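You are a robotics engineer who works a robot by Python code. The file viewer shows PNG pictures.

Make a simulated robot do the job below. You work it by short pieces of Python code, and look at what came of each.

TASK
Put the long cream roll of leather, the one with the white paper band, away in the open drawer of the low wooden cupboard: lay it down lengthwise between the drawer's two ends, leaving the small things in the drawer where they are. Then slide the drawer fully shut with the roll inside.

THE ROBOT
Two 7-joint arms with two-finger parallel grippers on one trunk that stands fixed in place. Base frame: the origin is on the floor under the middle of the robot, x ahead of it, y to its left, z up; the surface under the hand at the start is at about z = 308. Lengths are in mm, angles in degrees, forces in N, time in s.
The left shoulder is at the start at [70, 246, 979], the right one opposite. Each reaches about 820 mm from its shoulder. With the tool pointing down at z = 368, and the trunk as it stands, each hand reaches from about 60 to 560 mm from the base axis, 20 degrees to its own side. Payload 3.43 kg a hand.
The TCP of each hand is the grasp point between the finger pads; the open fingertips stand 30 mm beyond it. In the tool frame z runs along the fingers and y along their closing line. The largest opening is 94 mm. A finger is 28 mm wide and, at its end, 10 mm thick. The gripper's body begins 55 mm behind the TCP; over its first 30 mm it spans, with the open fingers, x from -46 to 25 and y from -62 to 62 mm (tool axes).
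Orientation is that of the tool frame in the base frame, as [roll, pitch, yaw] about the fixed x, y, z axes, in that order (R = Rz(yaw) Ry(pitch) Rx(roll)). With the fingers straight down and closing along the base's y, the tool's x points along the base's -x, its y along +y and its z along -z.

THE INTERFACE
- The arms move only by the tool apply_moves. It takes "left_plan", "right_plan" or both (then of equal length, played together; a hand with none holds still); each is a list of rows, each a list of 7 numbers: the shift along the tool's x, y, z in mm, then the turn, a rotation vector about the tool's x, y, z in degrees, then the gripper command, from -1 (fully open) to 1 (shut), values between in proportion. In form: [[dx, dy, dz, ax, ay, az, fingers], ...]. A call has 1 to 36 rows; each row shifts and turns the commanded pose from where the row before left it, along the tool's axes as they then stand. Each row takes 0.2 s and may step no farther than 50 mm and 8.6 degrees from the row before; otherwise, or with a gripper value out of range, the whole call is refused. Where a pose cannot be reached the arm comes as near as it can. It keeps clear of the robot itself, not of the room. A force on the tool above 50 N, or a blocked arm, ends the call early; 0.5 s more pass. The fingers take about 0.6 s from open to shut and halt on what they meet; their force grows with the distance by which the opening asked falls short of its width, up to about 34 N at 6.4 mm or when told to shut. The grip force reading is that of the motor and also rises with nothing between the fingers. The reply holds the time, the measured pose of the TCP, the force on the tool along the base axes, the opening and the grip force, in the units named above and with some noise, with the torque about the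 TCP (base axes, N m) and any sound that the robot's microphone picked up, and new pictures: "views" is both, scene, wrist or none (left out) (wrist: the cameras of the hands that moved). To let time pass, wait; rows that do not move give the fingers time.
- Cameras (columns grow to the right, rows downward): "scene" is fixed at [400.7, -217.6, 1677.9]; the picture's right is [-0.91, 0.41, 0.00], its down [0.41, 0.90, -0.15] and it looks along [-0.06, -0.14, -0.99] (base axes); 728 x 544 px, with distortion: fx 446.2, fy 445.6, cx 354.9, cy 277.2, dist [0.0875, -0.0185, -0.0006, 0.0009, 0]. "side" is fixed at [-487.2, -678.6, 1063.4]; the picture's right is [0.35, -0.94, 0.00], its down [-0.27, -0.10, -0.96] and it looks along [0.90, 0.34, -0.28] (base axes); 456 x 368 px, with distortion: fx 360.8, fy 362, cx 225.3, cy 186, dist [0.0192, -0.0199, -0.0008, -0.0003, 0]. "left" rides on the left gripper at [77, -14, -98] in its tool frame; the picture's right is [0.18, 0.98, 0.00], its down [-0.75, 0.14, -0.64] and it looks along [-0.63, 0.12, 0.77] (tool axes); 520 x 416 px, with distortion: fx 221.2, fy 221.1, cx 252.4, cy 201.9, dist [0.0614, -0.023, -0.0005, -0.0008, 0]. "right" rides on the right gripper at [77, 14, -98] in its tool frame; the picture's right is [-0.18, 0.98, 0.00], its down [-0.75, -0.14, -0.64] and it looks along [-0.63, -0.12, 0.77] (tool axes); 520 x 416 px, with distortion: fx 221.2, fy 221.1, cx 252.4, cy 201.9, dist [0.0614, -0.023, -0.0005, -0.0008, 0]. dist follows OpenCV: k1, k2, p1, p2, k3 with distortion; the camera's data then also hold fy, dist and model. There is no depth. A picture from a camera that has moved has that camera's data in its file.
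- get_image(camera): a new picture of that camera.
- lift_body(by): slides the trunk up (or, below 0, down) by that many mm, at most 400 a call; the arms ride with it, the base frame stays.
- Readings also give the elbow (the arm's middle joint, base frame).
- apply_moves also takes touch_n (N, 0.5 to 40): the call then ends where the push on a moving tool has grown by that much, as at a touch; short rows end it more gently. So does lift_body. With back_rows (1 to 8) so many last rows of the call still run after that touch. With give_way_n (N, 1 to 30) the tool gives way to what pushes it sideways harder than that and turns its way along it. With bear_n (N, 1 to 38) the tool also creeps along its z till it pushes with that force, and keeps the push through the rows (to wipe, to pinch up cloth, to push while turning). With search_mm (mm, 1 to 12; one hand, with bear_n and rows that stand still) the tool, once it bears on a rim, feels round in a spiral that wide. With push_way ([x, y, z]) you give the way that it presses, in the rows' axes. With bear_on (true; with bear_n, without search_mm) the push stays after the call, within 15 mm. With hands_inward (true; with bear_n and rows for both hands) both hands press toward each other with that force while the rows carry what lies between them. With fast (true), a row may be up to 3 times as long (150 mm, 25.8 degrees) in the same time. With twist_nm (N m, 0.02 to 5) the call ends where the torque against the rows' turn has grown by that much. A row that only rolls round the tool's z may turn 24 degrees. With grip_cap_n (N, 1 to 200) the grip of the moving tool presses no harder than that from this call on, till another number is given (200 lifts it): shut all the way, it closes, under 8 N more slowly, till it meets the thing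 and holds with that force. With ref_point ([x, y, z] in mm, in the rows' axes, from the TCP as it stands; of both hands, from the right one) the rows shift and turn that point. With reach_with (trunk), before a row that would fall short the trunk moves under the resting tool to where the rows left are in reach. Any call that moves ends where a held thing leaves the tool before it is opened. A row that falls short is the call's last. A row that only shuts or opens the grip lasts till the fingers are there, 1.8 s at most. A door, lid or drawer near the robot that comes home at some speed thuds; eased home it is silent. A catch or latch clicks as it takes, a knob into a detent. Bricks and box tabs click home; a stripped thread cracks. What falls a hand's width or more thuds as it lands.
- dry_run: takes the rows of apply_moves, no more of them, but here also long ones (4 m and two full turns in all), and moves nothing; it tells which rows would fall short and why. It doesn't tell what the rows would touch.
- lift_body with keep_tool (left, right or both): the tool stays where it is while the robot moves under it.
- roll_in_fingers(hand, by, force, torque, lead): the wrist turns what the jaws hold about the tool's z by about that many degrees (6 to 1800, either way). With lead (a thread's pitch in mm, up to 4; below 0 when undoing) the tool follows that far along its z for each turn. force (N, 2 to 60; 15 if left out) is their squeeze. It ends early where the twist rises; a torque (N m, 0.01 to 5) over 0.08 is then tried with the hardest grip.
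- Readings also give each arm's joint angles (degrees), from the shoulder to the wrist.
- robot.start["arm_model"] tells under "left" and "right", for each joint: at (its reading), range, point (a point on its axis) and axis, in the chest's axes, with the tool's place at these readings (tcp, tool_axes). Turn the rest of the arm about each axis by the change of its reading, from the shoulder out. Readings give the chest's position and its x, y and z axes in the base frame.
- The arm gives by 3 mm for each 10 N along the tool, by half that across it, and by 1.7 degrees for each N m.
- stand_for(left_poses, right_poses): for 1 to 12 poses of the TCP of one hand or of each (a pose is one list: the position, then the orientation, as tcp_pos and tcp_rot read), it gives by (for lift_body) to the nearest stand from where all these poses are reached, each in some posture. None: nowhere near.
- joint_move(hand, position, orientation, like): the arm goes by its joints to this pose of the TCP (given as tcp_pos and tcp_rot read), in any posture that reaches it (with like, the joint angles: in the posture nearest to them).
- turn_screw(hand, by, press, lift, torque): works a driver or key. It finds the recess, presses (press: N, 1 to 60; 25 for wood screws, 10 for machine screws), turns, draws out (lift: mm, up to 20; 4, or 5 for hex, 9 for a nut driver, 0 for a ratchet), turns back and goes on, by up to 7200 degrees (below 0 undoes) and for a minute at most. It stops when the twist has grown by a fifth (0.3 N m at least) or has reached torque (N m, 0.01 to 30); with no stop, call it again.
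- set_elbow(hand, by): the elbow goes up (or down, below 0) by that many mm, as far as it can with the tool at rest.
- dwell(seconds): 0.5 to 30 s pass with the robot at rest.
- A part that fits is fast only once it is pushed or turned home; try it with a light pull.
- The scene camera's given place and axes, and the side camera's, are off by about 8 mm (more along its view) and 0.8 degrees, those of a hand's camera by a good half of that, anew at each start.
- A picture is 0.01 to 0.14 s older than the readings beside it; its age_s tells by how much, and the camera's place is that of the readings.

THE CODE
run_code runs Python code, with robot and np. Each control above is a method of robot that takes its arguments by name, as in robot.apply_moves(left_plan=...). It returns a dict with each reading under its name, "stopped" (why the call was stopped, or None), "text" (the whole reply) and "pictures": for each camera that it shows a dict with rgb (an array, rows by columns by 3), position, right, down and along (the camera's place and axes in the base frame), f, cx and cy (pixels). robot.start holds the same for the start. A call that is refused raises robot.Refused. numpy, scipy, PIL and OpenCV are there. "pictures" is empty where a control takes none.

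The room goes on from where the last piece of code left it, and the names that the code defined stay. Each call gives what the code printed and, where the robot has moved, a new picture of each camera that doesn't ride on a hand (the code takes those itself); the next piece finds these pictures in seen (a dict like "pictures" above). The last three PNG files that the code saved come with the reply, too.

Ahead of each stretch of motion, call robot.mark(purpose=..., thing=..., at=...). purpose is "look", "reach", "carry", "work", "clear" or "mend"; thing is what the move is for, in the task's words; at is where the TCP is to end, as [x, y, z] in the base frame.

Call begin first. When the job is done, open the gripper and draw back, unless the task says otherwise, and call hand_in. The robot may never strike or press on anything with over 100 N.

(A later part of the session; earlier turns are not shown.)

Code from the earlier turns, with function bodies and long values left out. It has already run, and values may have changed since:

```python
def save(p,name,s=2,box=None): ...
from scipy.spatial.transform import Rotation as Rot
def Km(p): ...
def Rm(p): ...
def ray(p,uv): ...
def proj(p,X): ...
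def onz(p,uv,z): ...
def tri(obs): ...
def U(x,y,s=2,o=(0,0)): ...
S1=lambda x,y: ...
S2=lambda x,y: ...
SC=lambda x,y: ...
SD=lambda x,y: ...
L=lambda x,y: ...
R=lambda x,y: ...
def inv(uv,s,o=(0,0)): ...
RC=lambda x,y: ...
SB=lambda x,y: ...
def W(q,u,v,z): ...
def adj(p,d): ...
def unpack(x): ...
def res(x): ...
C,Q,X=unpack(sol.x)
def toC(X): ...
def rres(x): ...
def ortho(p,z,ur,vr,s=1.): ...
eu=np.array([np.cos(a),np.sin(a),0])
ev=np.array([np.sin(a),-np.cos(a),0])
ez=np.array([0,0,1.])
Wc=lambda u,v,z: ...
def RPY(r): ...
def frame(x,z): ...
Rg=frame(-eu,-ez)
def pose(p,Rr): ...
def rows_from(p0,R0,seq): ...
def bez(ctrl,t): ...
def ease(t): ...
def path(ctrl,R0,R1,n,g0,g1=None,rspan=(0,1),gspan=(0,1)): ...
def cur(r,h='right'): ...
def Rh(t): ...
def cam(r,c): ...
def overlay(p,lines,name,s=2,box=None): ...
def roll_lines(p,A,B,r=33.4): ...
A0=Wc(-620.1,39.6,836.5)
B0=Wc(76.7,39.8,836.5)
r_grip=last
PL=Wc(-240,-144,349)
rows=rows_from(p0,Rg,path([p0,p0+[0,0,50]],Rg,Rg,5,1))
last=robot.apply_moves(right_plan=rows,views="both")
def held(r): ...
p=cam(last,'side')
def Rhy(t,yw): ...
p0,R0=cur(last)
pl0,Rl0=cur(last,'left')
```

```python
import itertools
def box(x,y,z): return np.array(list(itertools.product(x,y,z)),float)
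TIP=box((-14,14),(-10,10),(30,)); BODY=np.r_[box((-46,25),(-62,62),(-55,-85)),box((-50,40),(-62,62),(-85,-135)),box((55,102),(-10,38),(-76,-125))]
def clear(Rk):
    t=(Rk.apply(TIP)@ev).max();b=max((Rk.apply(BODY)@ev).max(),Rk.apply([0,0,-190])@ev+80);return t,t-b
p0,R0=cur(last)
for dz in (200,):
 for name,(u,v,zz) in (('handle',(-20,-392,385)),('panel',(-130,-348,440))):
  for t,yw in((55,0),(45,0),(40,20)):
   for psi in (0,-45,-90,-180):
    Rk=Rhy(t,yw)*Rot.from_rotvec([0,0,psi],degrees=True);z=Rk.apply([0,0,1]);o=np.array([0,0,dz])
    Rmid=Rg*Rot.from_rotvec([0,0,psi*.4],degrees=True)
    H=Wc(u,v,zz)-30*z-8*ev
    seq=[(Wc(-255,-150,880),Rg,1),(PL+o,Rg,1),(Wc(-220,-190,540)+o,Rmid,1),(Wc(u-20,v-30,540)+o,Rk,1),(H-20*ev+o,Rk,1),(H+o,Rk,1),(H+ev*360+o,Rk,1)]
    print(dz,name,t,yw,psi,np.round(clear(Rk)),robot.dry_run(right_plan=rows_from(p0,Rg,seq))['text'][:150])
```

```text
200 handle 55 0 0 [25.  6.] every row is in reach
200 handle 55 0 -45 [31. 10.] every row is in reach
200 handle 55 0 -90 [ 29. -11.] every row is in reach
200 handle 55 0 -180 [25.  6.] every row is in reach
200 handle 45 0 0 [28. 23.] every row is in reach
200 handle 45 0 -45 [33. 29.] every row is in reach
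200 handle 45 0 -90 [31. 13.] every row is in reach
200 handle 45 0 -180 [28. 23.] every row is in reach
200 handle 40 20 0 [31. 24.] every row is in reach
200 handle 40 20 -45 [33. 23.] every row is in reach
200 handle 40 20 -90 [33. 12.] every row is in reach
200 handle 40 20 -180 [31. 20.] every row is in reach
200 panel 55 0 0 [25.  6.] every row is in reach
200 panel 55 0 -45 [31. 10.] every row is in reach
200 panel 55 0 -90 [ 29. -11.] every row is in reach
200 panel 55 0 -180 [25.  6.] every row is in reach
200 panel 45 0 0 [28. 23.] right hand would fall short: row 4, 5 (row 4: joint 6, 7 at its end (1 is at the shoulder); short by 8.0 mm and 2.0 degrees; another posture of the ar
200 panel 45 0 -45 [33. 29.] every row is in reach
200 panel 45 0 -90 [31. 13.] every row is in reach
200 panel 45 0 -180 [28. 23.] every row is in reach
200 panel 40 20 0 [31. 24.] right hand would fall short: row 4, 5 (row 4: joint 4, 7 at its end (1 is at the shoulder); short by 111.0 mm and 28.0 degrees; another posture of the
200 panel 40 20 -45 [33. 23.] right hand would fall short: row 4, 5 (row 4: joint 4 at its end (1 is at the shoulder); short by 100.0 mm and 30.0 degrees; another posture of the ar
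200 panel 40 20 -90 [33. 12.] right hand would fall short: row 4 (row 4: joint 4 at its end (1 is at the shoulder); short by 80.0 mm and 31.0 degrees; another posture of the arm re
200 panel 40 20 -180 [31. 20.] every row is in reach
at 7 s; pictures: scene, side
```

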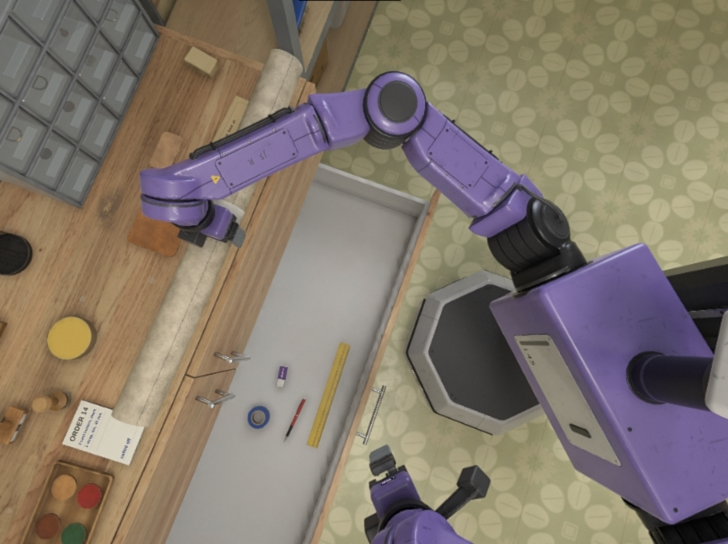

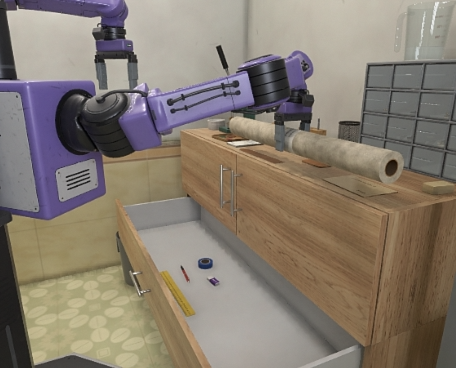

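```python
p0,R0=cur(last)
ok=True
for dz in (170,200,230):
    Rk=Rhy(45,0);z=Rk.apply([0,0,1]);o=np.array([0,0,dz]);H=Wc(0,-385.6,385.5)-16*z
    seq=[(Wc(-255,-150,880),Rg,1),(PL+o,Rg,1),(Wc(-220,-190,540)+o,Rg,1),(Wc(-20,-410,530)+o,Rk,1),(H-45*z+o,Rk,1),(H+o,Rk,1),(H+ev*360+o,Rk,1)]
    tx=robot.dry_run(right_plan=rows_from(p0,Rg,seq))['text'];print(dz,tx[:150])
    if dz==200: ok=tx.startswith('every')
seq=path([p0,Wc(-262,-110,905),Wc(-245,-175,900),Wc(-239,-148,800),Wc(-239,-146,700)],Rg,Rg,17,1)
cs=np.array([toC(s[0]) for s in seq]);c1=np.hypot(np.minimum(cs[:,1],0),np.maximum(cs[:,2]-802,0)).min()-38;c2=np.hypot(np.minimum(cs[:,1]+47,0),np.maximum(cs[:,2]-756,0)).min()-38
print(c1,c2)
rows=rows_from(p0,Rg,seq);tx=robot.dry_run(right_plan=rows)['text'];print(tx)
if ok and tx.startswith('every') and min(c1,c2)>35:
    last=robot.apply_moves(right_plan=rows);print(last['stopped'],toC(cur(last)[0]),toC(last['right_elbow']))
    if last['stopped'] is None and toC(last['right_elbow'])[1]<-130:
        last=robot.lift_body(by=-200);print(last['text']);print(toC(cur(last)[0]),toC(last['right_elbow']))
def snap(c): return cam(robot.get_image(camera=c),c)
p=snap('right');overlay(p,roll_lines(p,*held(last)),'a.png',2)
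p=snap('scene');overlay(p,roll_lines(p,*held(last)),'b.png',3,(150,100,500,500))
p=snap('side');overlay(p,roll_lines(p,*held(last)),'c.png',4,(100,150,400,368))
```

```text
170 every row is in reach
200 every row is in reach
230 every row is in reach
50.39631429510587 61.0
every row is in reach
None [-239.3 -147.5  699.5] [-552.9 -211.1 1000.5]
t: 14.8
left_tcp_pos: [424.3, -2.6, 854.8]
left_tcp_rot: [-180.0, 0.0, 180.0]
left_contact_force: [0.3, -0.5, -0.2]
left_ft_torque: [0.01, 0.02, -0.02]
left_width: 94.0
left_gripper_force: 0.0
left_joint angles: [160.4, 2.4, 47.3, 82.9, 16.1, -102.8, 78.6]
left_elbow: [184.4, 233.8, 1044.0]
right_tcp_pos: [426.8, -346.1, 499.2]
right_tcp_rot: [179.9, 0.1, -134.9]
right_contact_force: [0.2, 0.1, -9.4]
right_ft_torque: [-0.03, 0.04, 0.0]
right_width: 71.1
right_gripper_force: 34.1
right_joint angles: [111.3, 76.4, 51.8, 116.4, 61.7, 85.6, 149.0]
right_elbow: [159.7, -521.2, 792.3]
trunk travel left (down, up): [-359.0, 481.0]
chest position: [0.1, -0.3, 778.5]
chest axes: [[1.0, 0.0, -0.001], [0.0, 1.0, 0.0009], [0.001, -0.0009, 1.0]]
[-240.4 -146.3  499.2] [-552.9 -212.5  792.3]
at 15 s; pictures: scene, side, a.png, b.png, c.png
```

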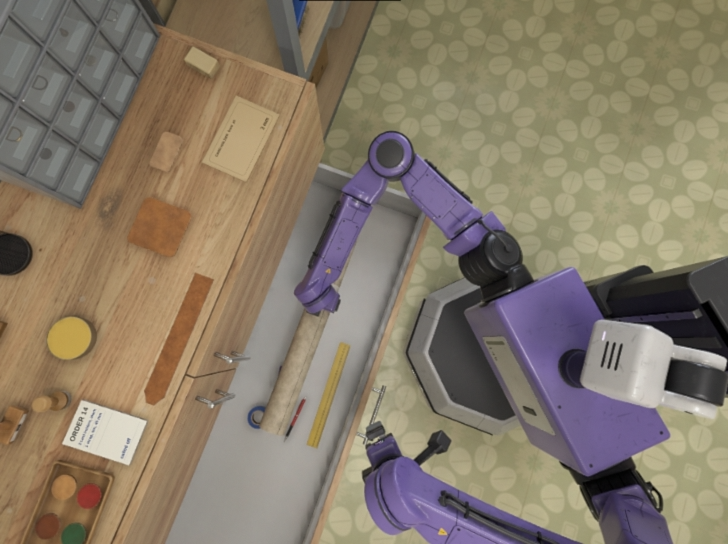

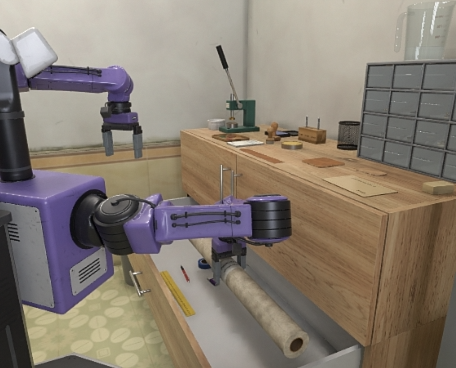

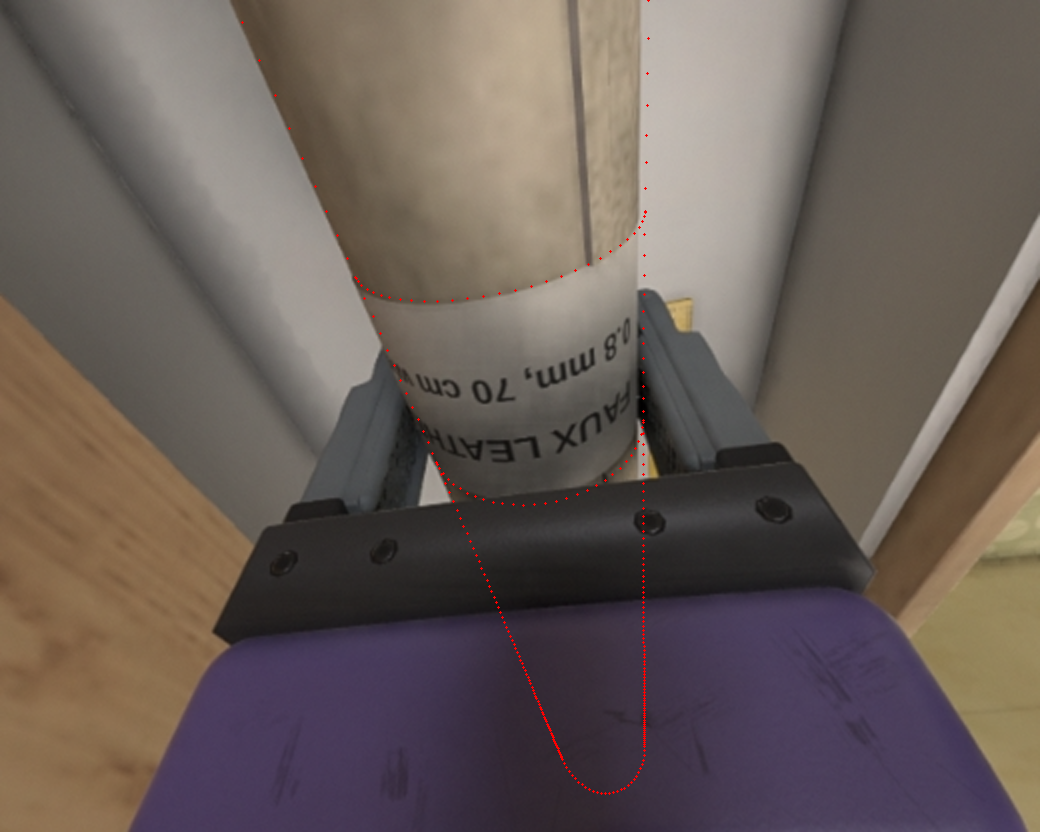

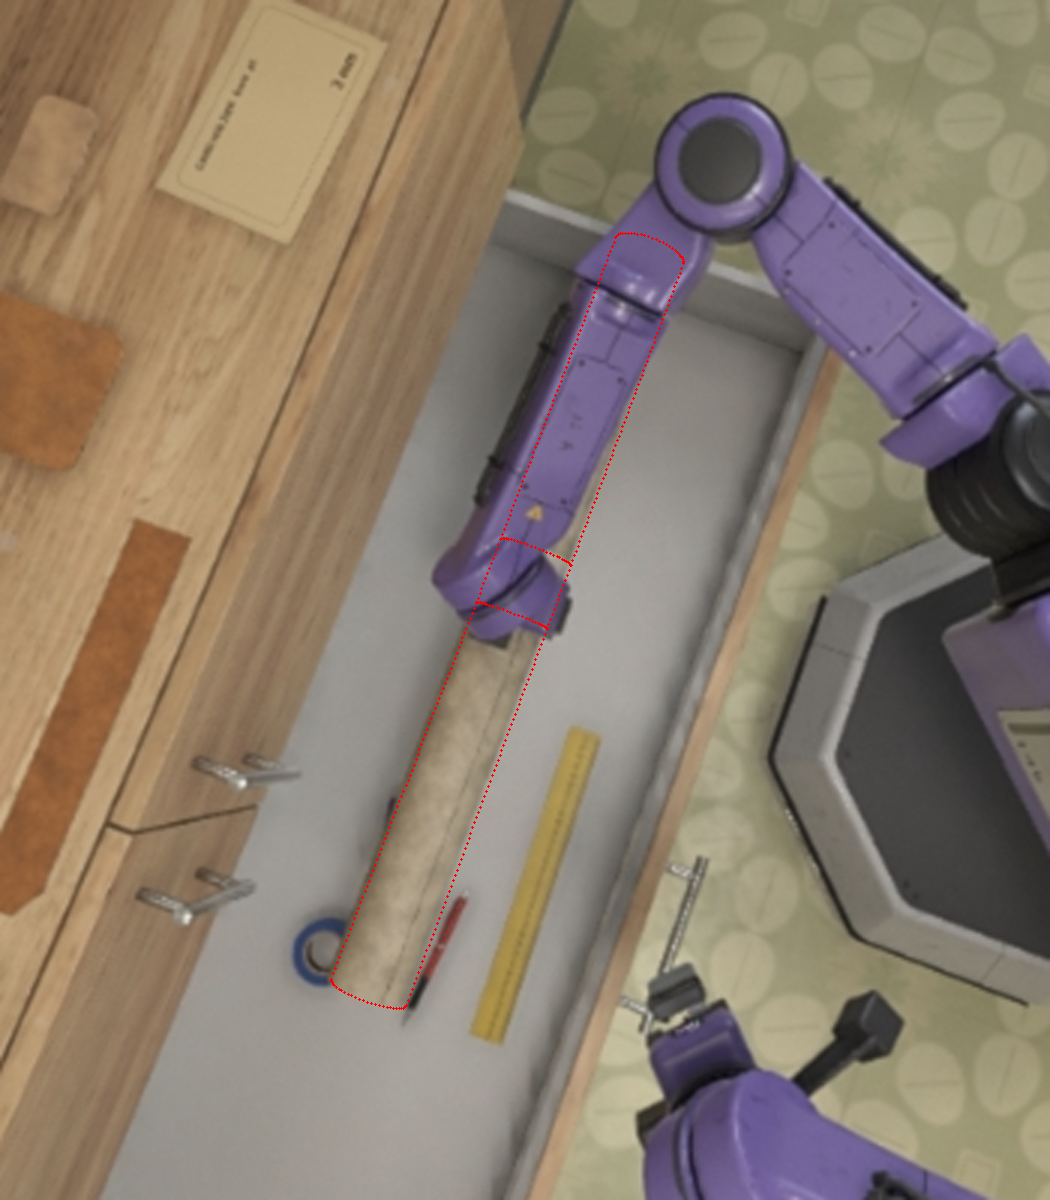

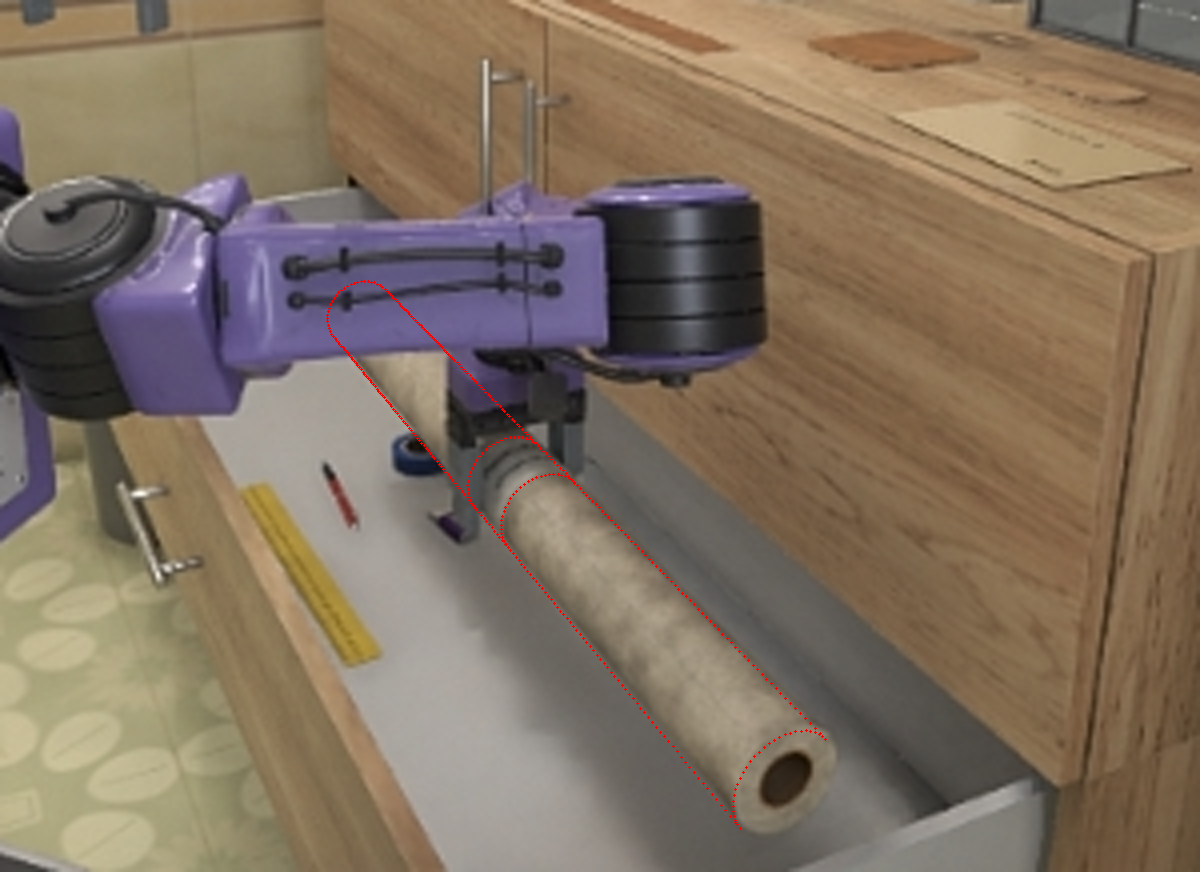

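```python
print([toC(x) for x in held(last)])
ps=snap('side');pc=C['scene']
def onu(p,uv,u):
    o,d=ray(p,uv);return o+d*((Wc(u,0,0)-o)@eu)/(d@eu)
# inner top edge of the near end wall
for z in (440,447.5,455):
    print(z,'side',toC(onz(ps,U(1033,777,4,(100,150)),z)),toC(onz(ps,U(815,865,4,(100,150)),z)),'scene',toC(onz(pc,S2(600,546)[1],z)),toC(onz(pc,S2(850,636)[1],z)),'right',toC(onz(C['right'],RC(548,95)[1],z)))
Ls=[np.linspace(Wc(-604,-317,447.5),Wc(-604,0,447.5),40),np.linspace(Wc(-604,-317,310),Wc(-604,0,310),40),np.linspace(Wc(-604,-317,310),Wc(604,-317,310),120),np.linspace(Wc(-604,82,310),Wc(604,82,310),120),X]
overlay(pc,Ls,'a.png',5,(280,140,460,300));overlay(snap('right'),Ls,'b.png',2.5)
```

```text
[array([-587.8, -146.2,  494.6]), array([ 109. , -147.2,  499.4])]
440 side [-594.5   34.4  440. ] [-596.  -127.5  440. ] scene [-609.1    3.4  440. ] [-608.  -189.9  440. ] right [-603.4    7.7  440. ]
447.5 side [-600.9   27.2  447.5] [-602.3 -132.7  447.5] scene [-606.4    1.7  447.5] [-605.3 -190.4  447.5] right [-601.1    5.7  447.5]
455 side [-607.3   20.   455. ] [-608.7 -137.9  455. ] scene [-603.7    0.1  455. ] [-602.6 -190.8  455. ] right [-598.7    3.8  455. ]
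at 15 s; pictures: a.png, b.png
```

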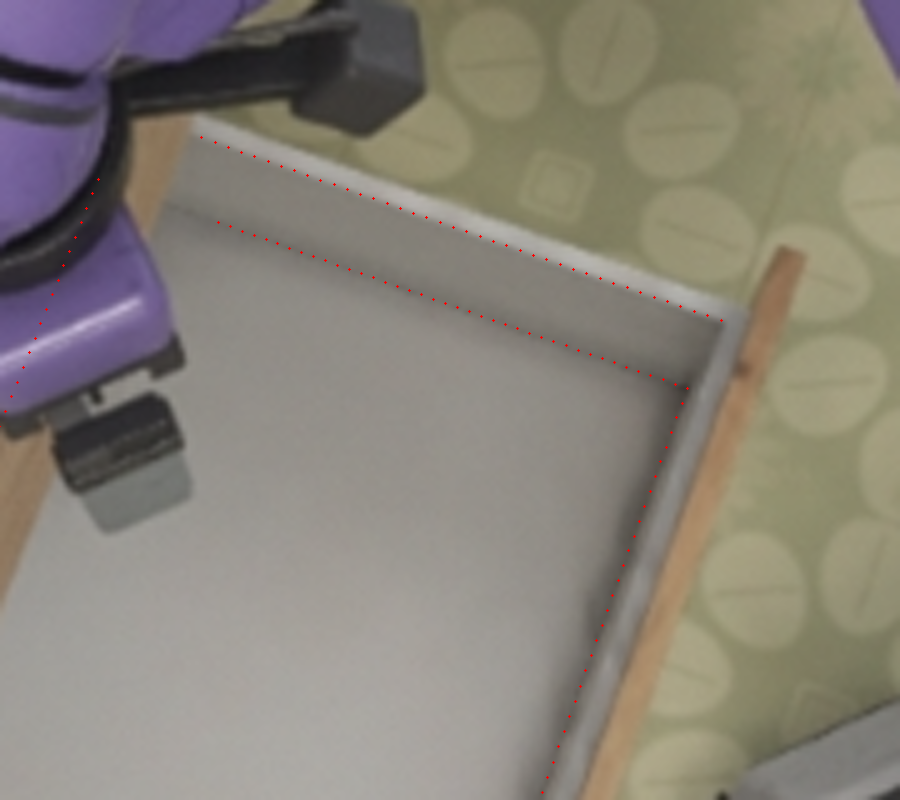

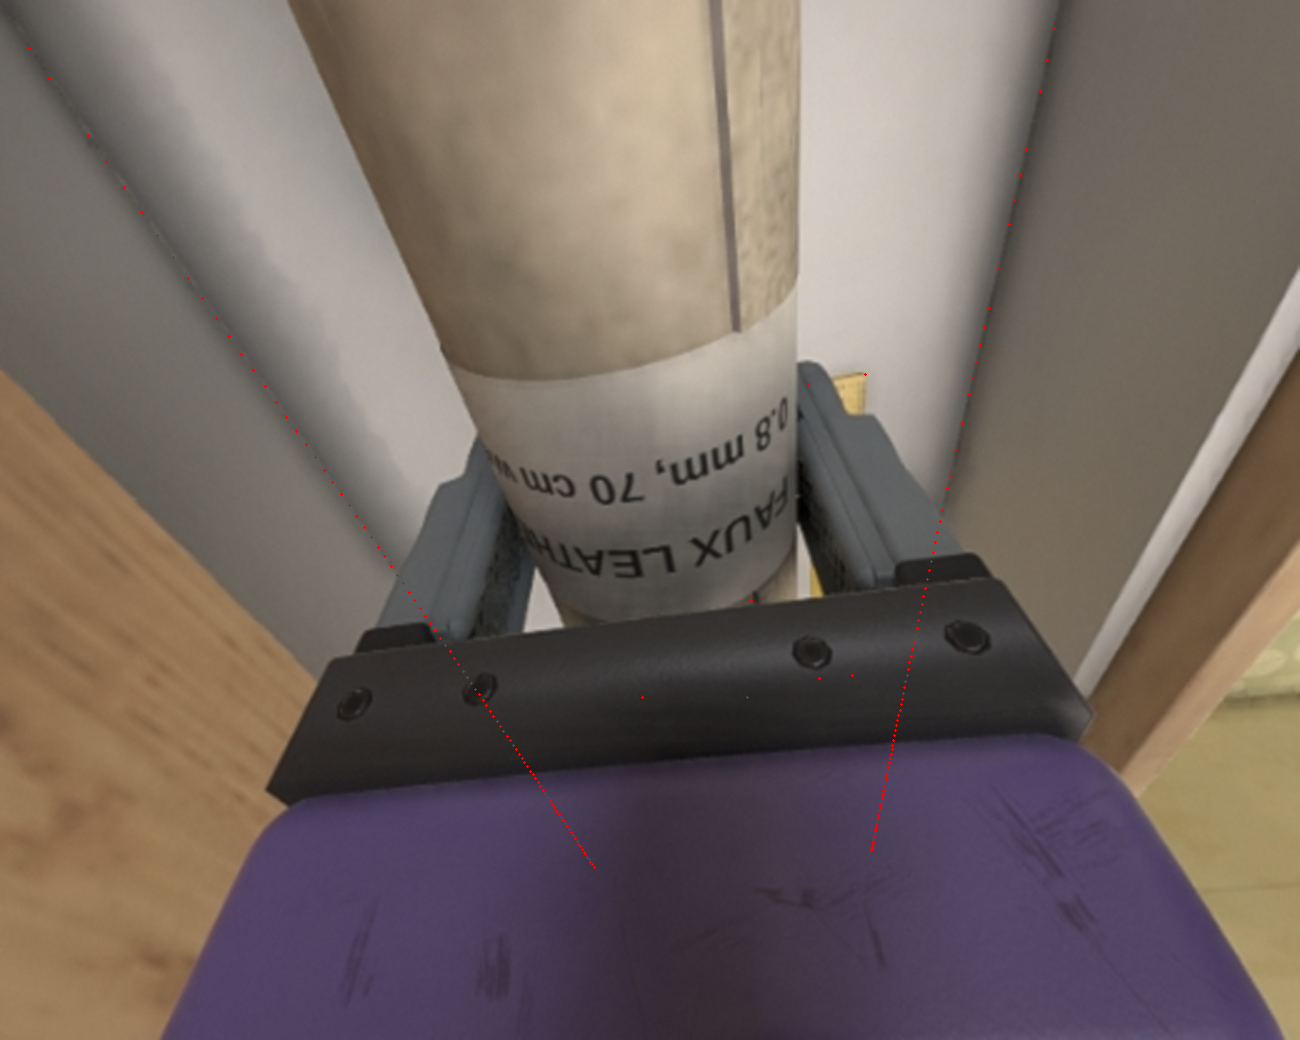

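```python
def meas(n=6,h='right'):
    rs=[robot.get_image(camera='side') for _ in range(n)]
    rs=[r for r in rs if h+'_tcp_pos' in r]
    if not rs: return cur(last,h)
    return np.mean([r[h+'_tcp_pos'] for r in rs],0),Rot.concatenate([RPY(r[h+'_tcp_rot']) for r in rs]).mean()
p0,R0=meas();print(toC(p0),R0.as_euler('xyz',degrees=True))
rows=rows_from(p0,Rg,path([p0,Wc(-240,-143,368)],Rg,Rg,8,1))
last=robot.apply_moves(right_plan=rows);print(last['text']);print(toC(meas()[0]),[toC(x) for x in held(last)])
p=snap('scene');ortho(p,365,(-200,260),(-330,0),3).save('a.png')
p=snap('side');overlay(p,roll_lines(p,*held(last)),'c.png',4,(100,150,400,368))
```

```text
[-240.4 -146.3  499.2] [ 179.9    0.1 -134.9]
t: 16.9
left_tcp_pos: [424.1, -2.7, 854.3]
left_tcp_rot: [-180.0, 0.0, 180.0]
left_contact_force: [-0.3, 0.8, -0.9]
left_ft_torque: [0.0, 0.0, -0.04]
left_width: 94.0
left_gripper_force: 0.0
left_joint angles: [160.4, 2.4, 47.3, 82.9, 16.0, -102.7, 78.6]
left_elbow: [184.4, 233.8, 1044.0]
right_tcp_pos: [430.0, -348.3, 368.9]
right_tcp_rot: [179.9, 0.1, -134.9]
right_contact_force: [-0.4, -0.5, -8.8]
right_ft_torque: [0.01, 0.02, 0.0]
right_width: 71.1
right_gripper_force: 33.8
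right_joint angles: [92.7, 65.1, 49.3, 103.8, 64.1, 61.5, 159.8]
right_elbow: [213.4, -501.2, 765.4]
right joints allow a turn about the tool's z of: [10.0, -330.0]
trunk travel left (down, up): [-359.0, 481.0]
chest position: [-0.0, -0.3, 778.4]
chest axes: [[1.0, 0.0, -0.0009], [0.0, 1.0, 0.0008], [0.0009, -0.0008, 1.0]]
[-239.8 -142.5  368.9] [array([-587.1, -142.3,  364.3]), array([ 109.7, -143.3,  369.1])]
at 17 s; pictures: scene, side, a.png, c.png
```

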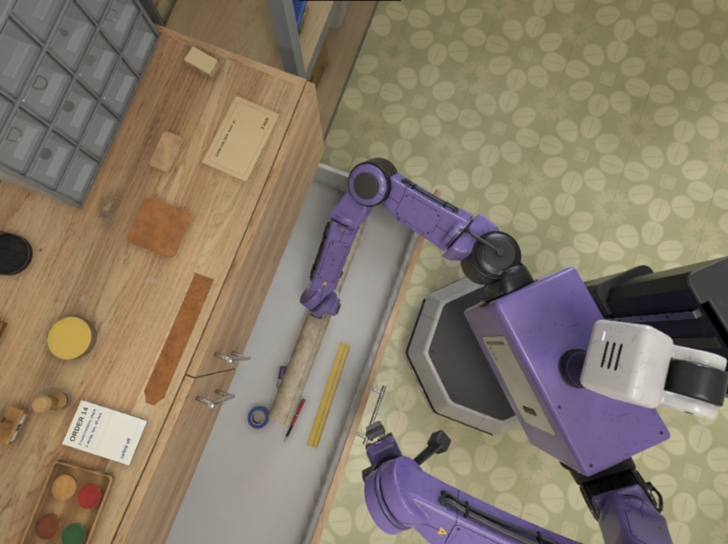

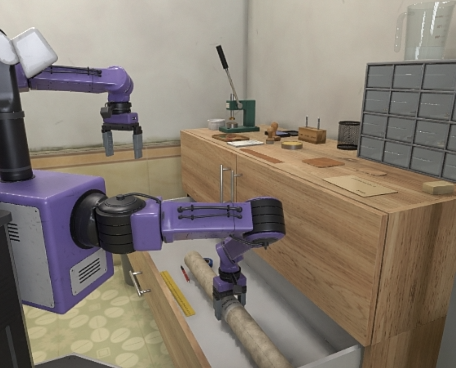

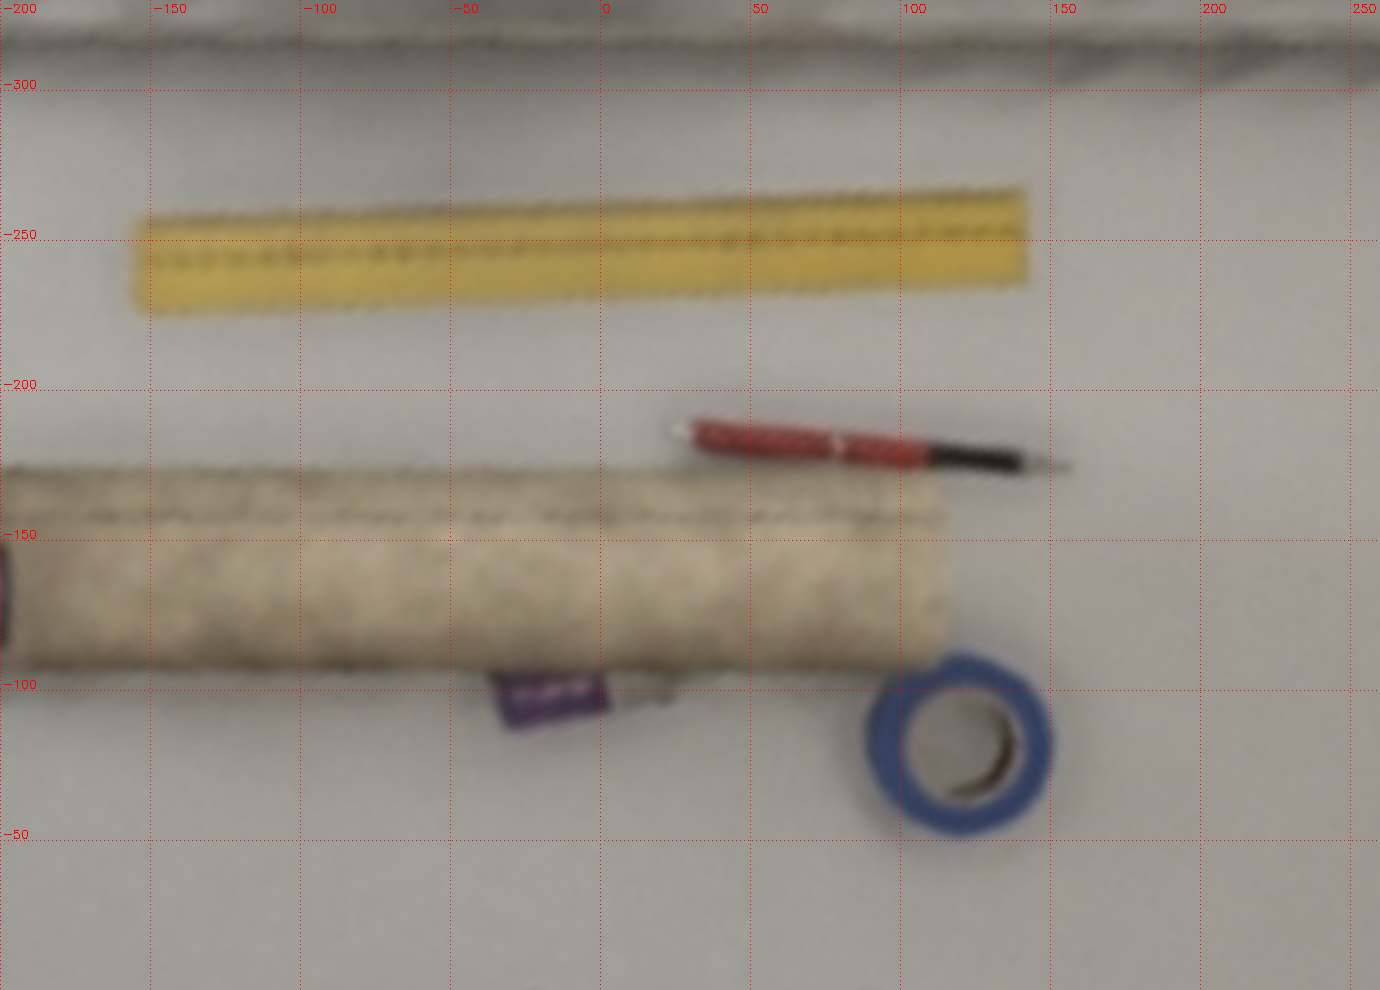

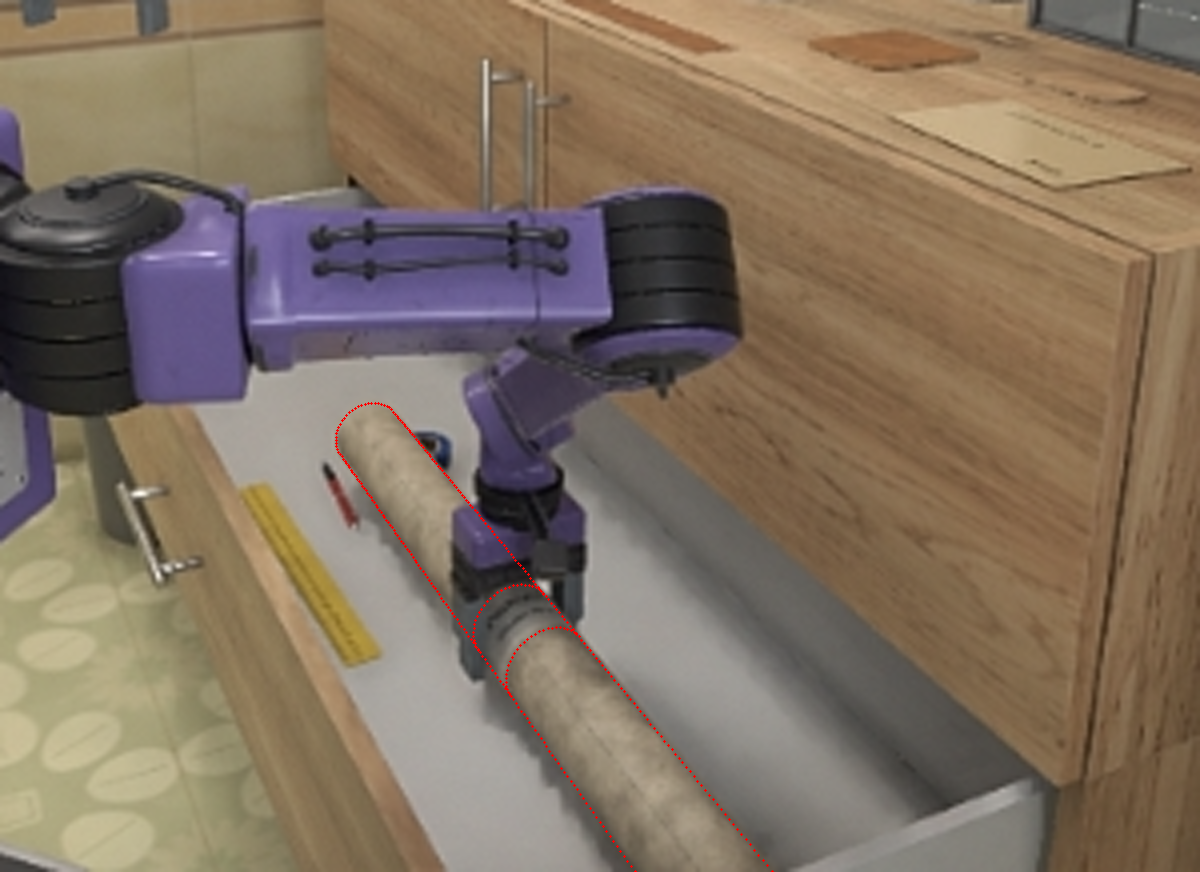

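```python
rows=[[0,1.3,4.5,0,0,0,1]]*2+[[0,0,4.5,0,0,0,1]]*2+[[0,0,2,0,0,0,1]]*5
last=robot.apply_moves(right_plan=rows,touch_n=7);print(last['text']);print(toC(cur(last)[0]),[toC(x) for x in held(last)])
p=snap('scene');ortho(p,318,(-200,260),(-330,0),3).save('a.png')
p=snap('side');overlay(p,roll_lines(p,*held(last)),'c.png',4,(100,150,400,368))
```

```text
t: 19.3
left_tcp_pos: [423.5, -1.9, 855.4]
left_tcp_rot: [-180.0, 0.0, 180.0]
left_contact_force: [0.0, 0.8, 0.6]
left_ft_torque: [-0.03, -0.01, 0.05]
left_width: 94.0
left_gripper_force: 0.0
left_joint angles: [160.4, 2.4, 47.3, 83.0, 16.0, -102.8, 78.6]
left_elbow: [184.4, 233.8, 1044.0]
right_tcp_pos: [427.8, -345.9, 345.0]
right_tcp_rot: [179.9, 0.2, -134.9]
right_contact_force: [-0.1, 0.3, -6.9]
right_ft_torque: [-0.07, 0.07, -0.01]
right_width: 71.1
right_gripper_force: 34.4
right_joint angles: [89.2, 62.7, 49.4, 101.1, 64.5, 57.9, 161.7]
right_elbow: [222.5, -493.4, 758.4]
right joints allow a turn about the tool's z of: [10.0, -340.0]
trunk travel left (down, up): [-358.0, 482.0]
chest position: [-0.1, -0.2, 778.3]
chest axes: [[1.0, 0.0001, -0.0007], [-0.0001, 1.0, 0.0007], [0.0007, -0.0007, 1.0]]
stopped in row 9 (right hand): the force on the tool changed by as much as was asked; the commanded pose now lies on the row's line, as far along as the tool got
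[-239.6 -145.8  345. ] [array([-587. , -145.6,  339.8]), array([ 109.8, -146.6,  345.9])]
at 19 s; pictures: scene, side, a.png, c.png
```

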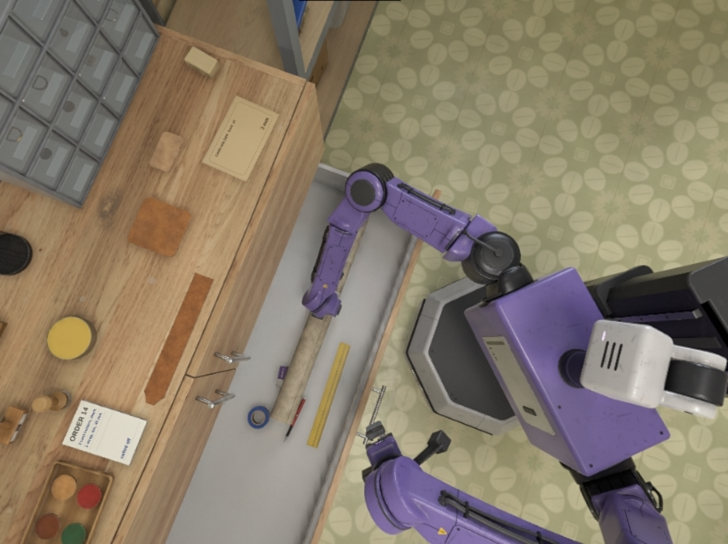

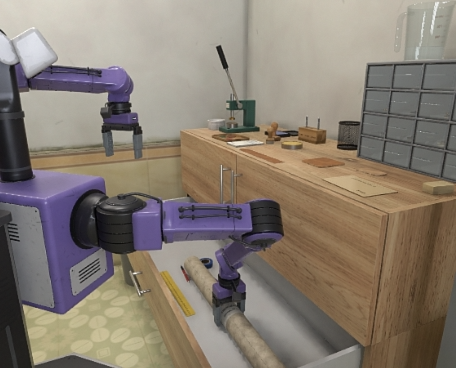

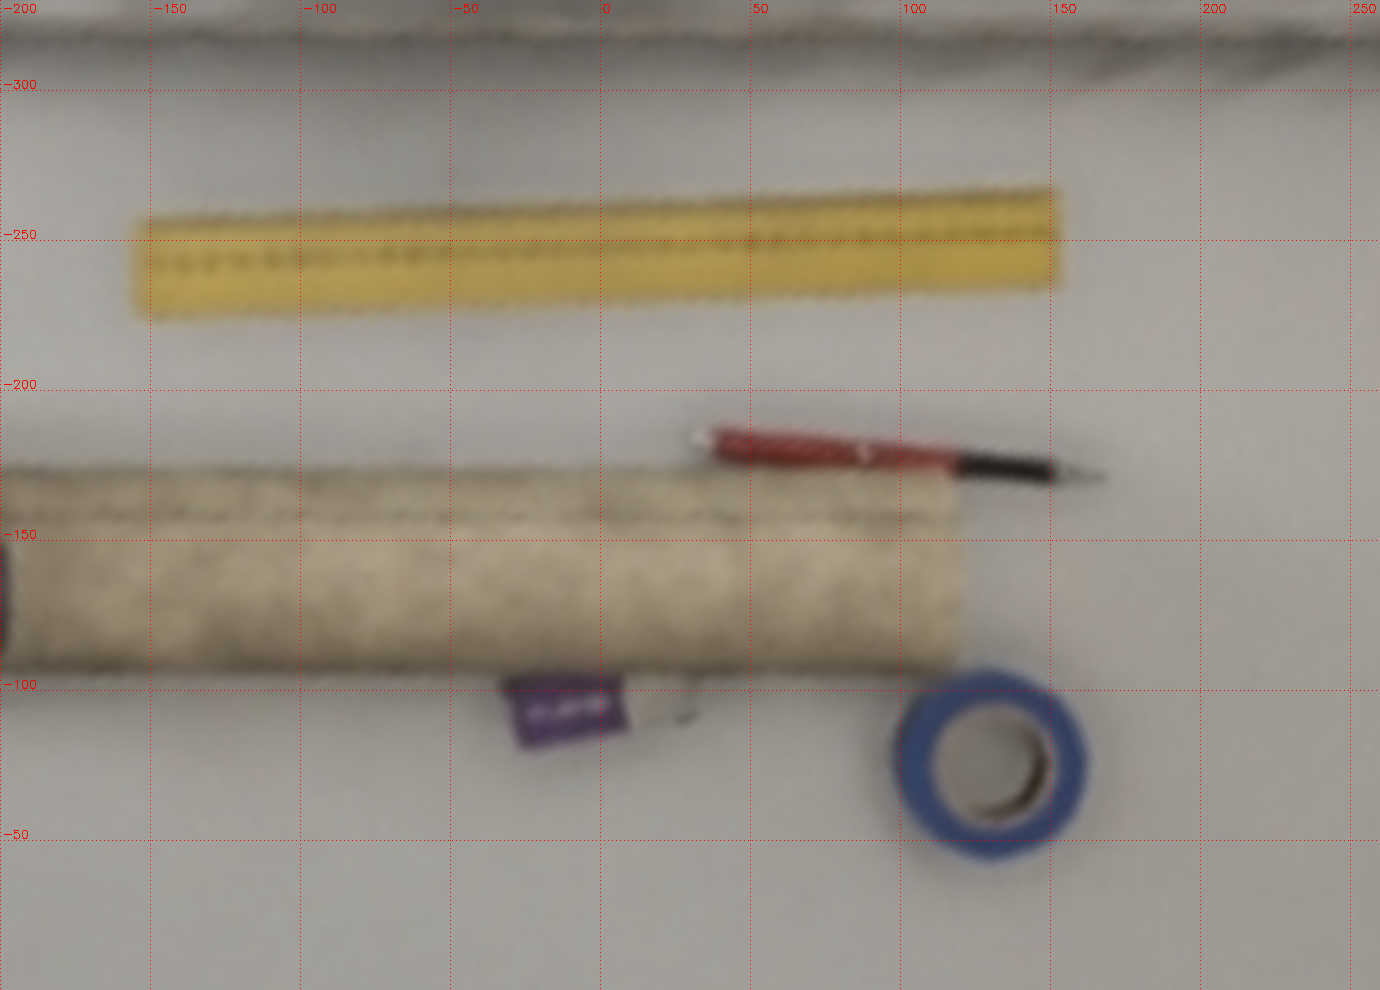

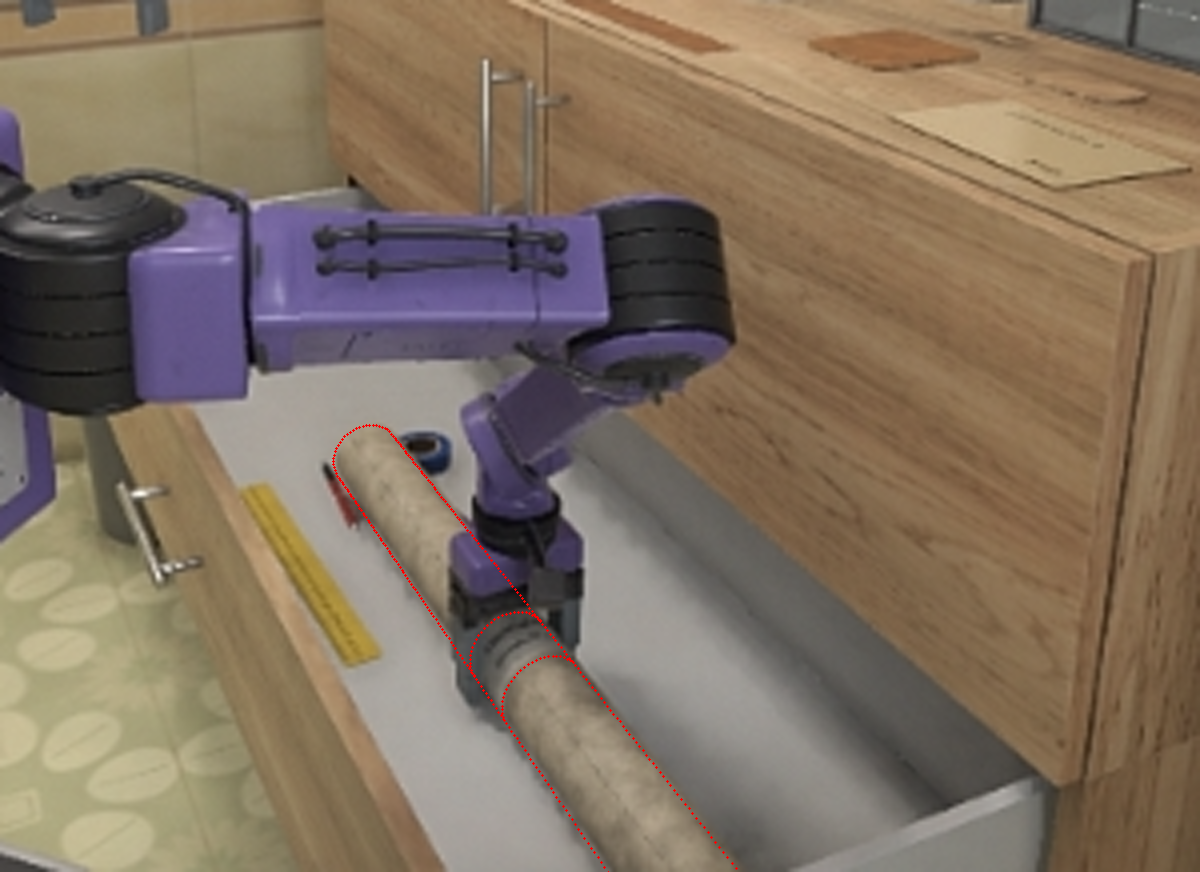

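```python
p0,R0=cur(last);up=p0+[0,0,95]
r_place=last
robot.mark(purpose="clear",thing="long cream roll of leather",at=up.tolist())
rows=[[0,0,0,0,0,0,-1]]+rows_from(p0,Rg,path([p0,up],Rg,Rg,6,-1))
last=robot.apply_moves(right_plan=rows);print(last['text']);print(toC(cur(last)[0]))
p=snap('scene');ortho(p,318,(-650,260),(-350,0),1.6).save('a.png')
p=snap('right');overlay(p,roll_lines(p,*held(r_place)),'b.png',2)
gw=lambda w: 1-2*w/94
Rk=Rhy(45,0);zk=Rk.apply([0,0,1]);H=Wc(0,-385.6,384)-16*zk;Hp=H-50*zk
p0,R0=cur(last)
seq=path([p0,Wc(-235,-150,600),Wc(-90,-300,620),Wc(0,-480,610),Hp+[0,0,60]-ev*20,Hp],Rg,Rk,19,-1,gw(40),rspan=(.2,.9),gspan=(.3,.6))
FING=lambda w:np.r_[box((-14,14),(-w/2-10,w/2+10),(30,)),box((-14,14),(-w/2-17,w/2+17),(8,-50))]
for pp,Rr,g in seq:
    pts_=np.array([toC(x) for x in pp+Rr.apply(np.r_[FING((1-g)*47),BODY])])
    d=np.hypot(np.maximum(np.abs(pts_[:,1]+333)-16,0),np.maximum(pts_[:,2]-479,0)).min()
    print(toC(pp),round(d))
rows=rows_from(p0,Rg,seq);print(np.linalg.norm(np.array(rows)[:,:3],axis=1).max())
print(robot.dry_run(right_plan=rows_from(p0,Rg,seq+[(H,Rk,gw(40)),(H+ev*360,Rk,1)]))['text'])
```

```text
t: 21.5
left_tcp_pos: [423.0, -1.6, 855.8]
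left_tcp_rot: [-180.0, 0.1, 180.0]
left_contact_force: [0.5, -0.4, -0.4]
left_ft_torque: [0.05, 0.03, 0.02]
left_width: 94.0
left_gripper_force: 0.0
left_joint angles: [160.4, 2.3, 47.3, 83.0, 16.0, -102.7, 78.6]
left_elbow: [184.4, 233.8, 1044.0]
right_tcp_pos: [428.1, -344.9, 439.0]
right_tcp_rot: [179.9, 0.2, -134.9]
right_contact_force: [0.8, -0.4, -0.1]
right_ft_torque: [0.03, 0.0, 0.04]
right_width: 94.0
right_gripper_force: 0.1
right_joint angles: [103.9, 71.9, 49.1, 112.0, 62.8, 73.7, 154.5]
right_elbow: [183.2, -515.3, 785.5]
right joints allow a turn about the tool's z of: [20.0, -330.0]
trunk travel left (down, up): [-358.0, 482.0]
chest position: [1.1, 0.6, 777.6]
chest axes: [[1.0, 0.0, -0.0001], [0.0, 1.0, 0.0002], [0.0001, -0.0002, 1.0]]
[-238.7 -146.3  439. ]
[-238.6 -146.4  442.8] 107
[-237.8 -147.2  454.1] 106
[-235.2 -149.9  472.2] 103
[-228.9 -156.8  495.6] 97
[-217.  -170.1  521.1] 89
[-199.2 -190.9  544.9] 79
[-176.5 -218.4  564.1] 71
[-150.8 -250.8  577.6] 66
[-123.5 -286.4  585.2] 67
[ -96.  -323.4  586.5] 67
[ -69.5 -359.8  581. ] 67
[ -45.1 -393.5  568. ] 73
[ -24.7 -420.9  546.6] 67
[ -10.6 -437.8  517.9] 58
[  -3.3 -442.8  488.1] 52
[  -0.7 -440.8  463.2] 49
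[  -0.1 -436.7  445.1] 45
[  -0.  -433.5  434.3] 42
[   0.  -432.3  430.7] 41
46.06982302634097
every row is in reach
at 22 s; pictures: scene, side, a.png, b.png
```

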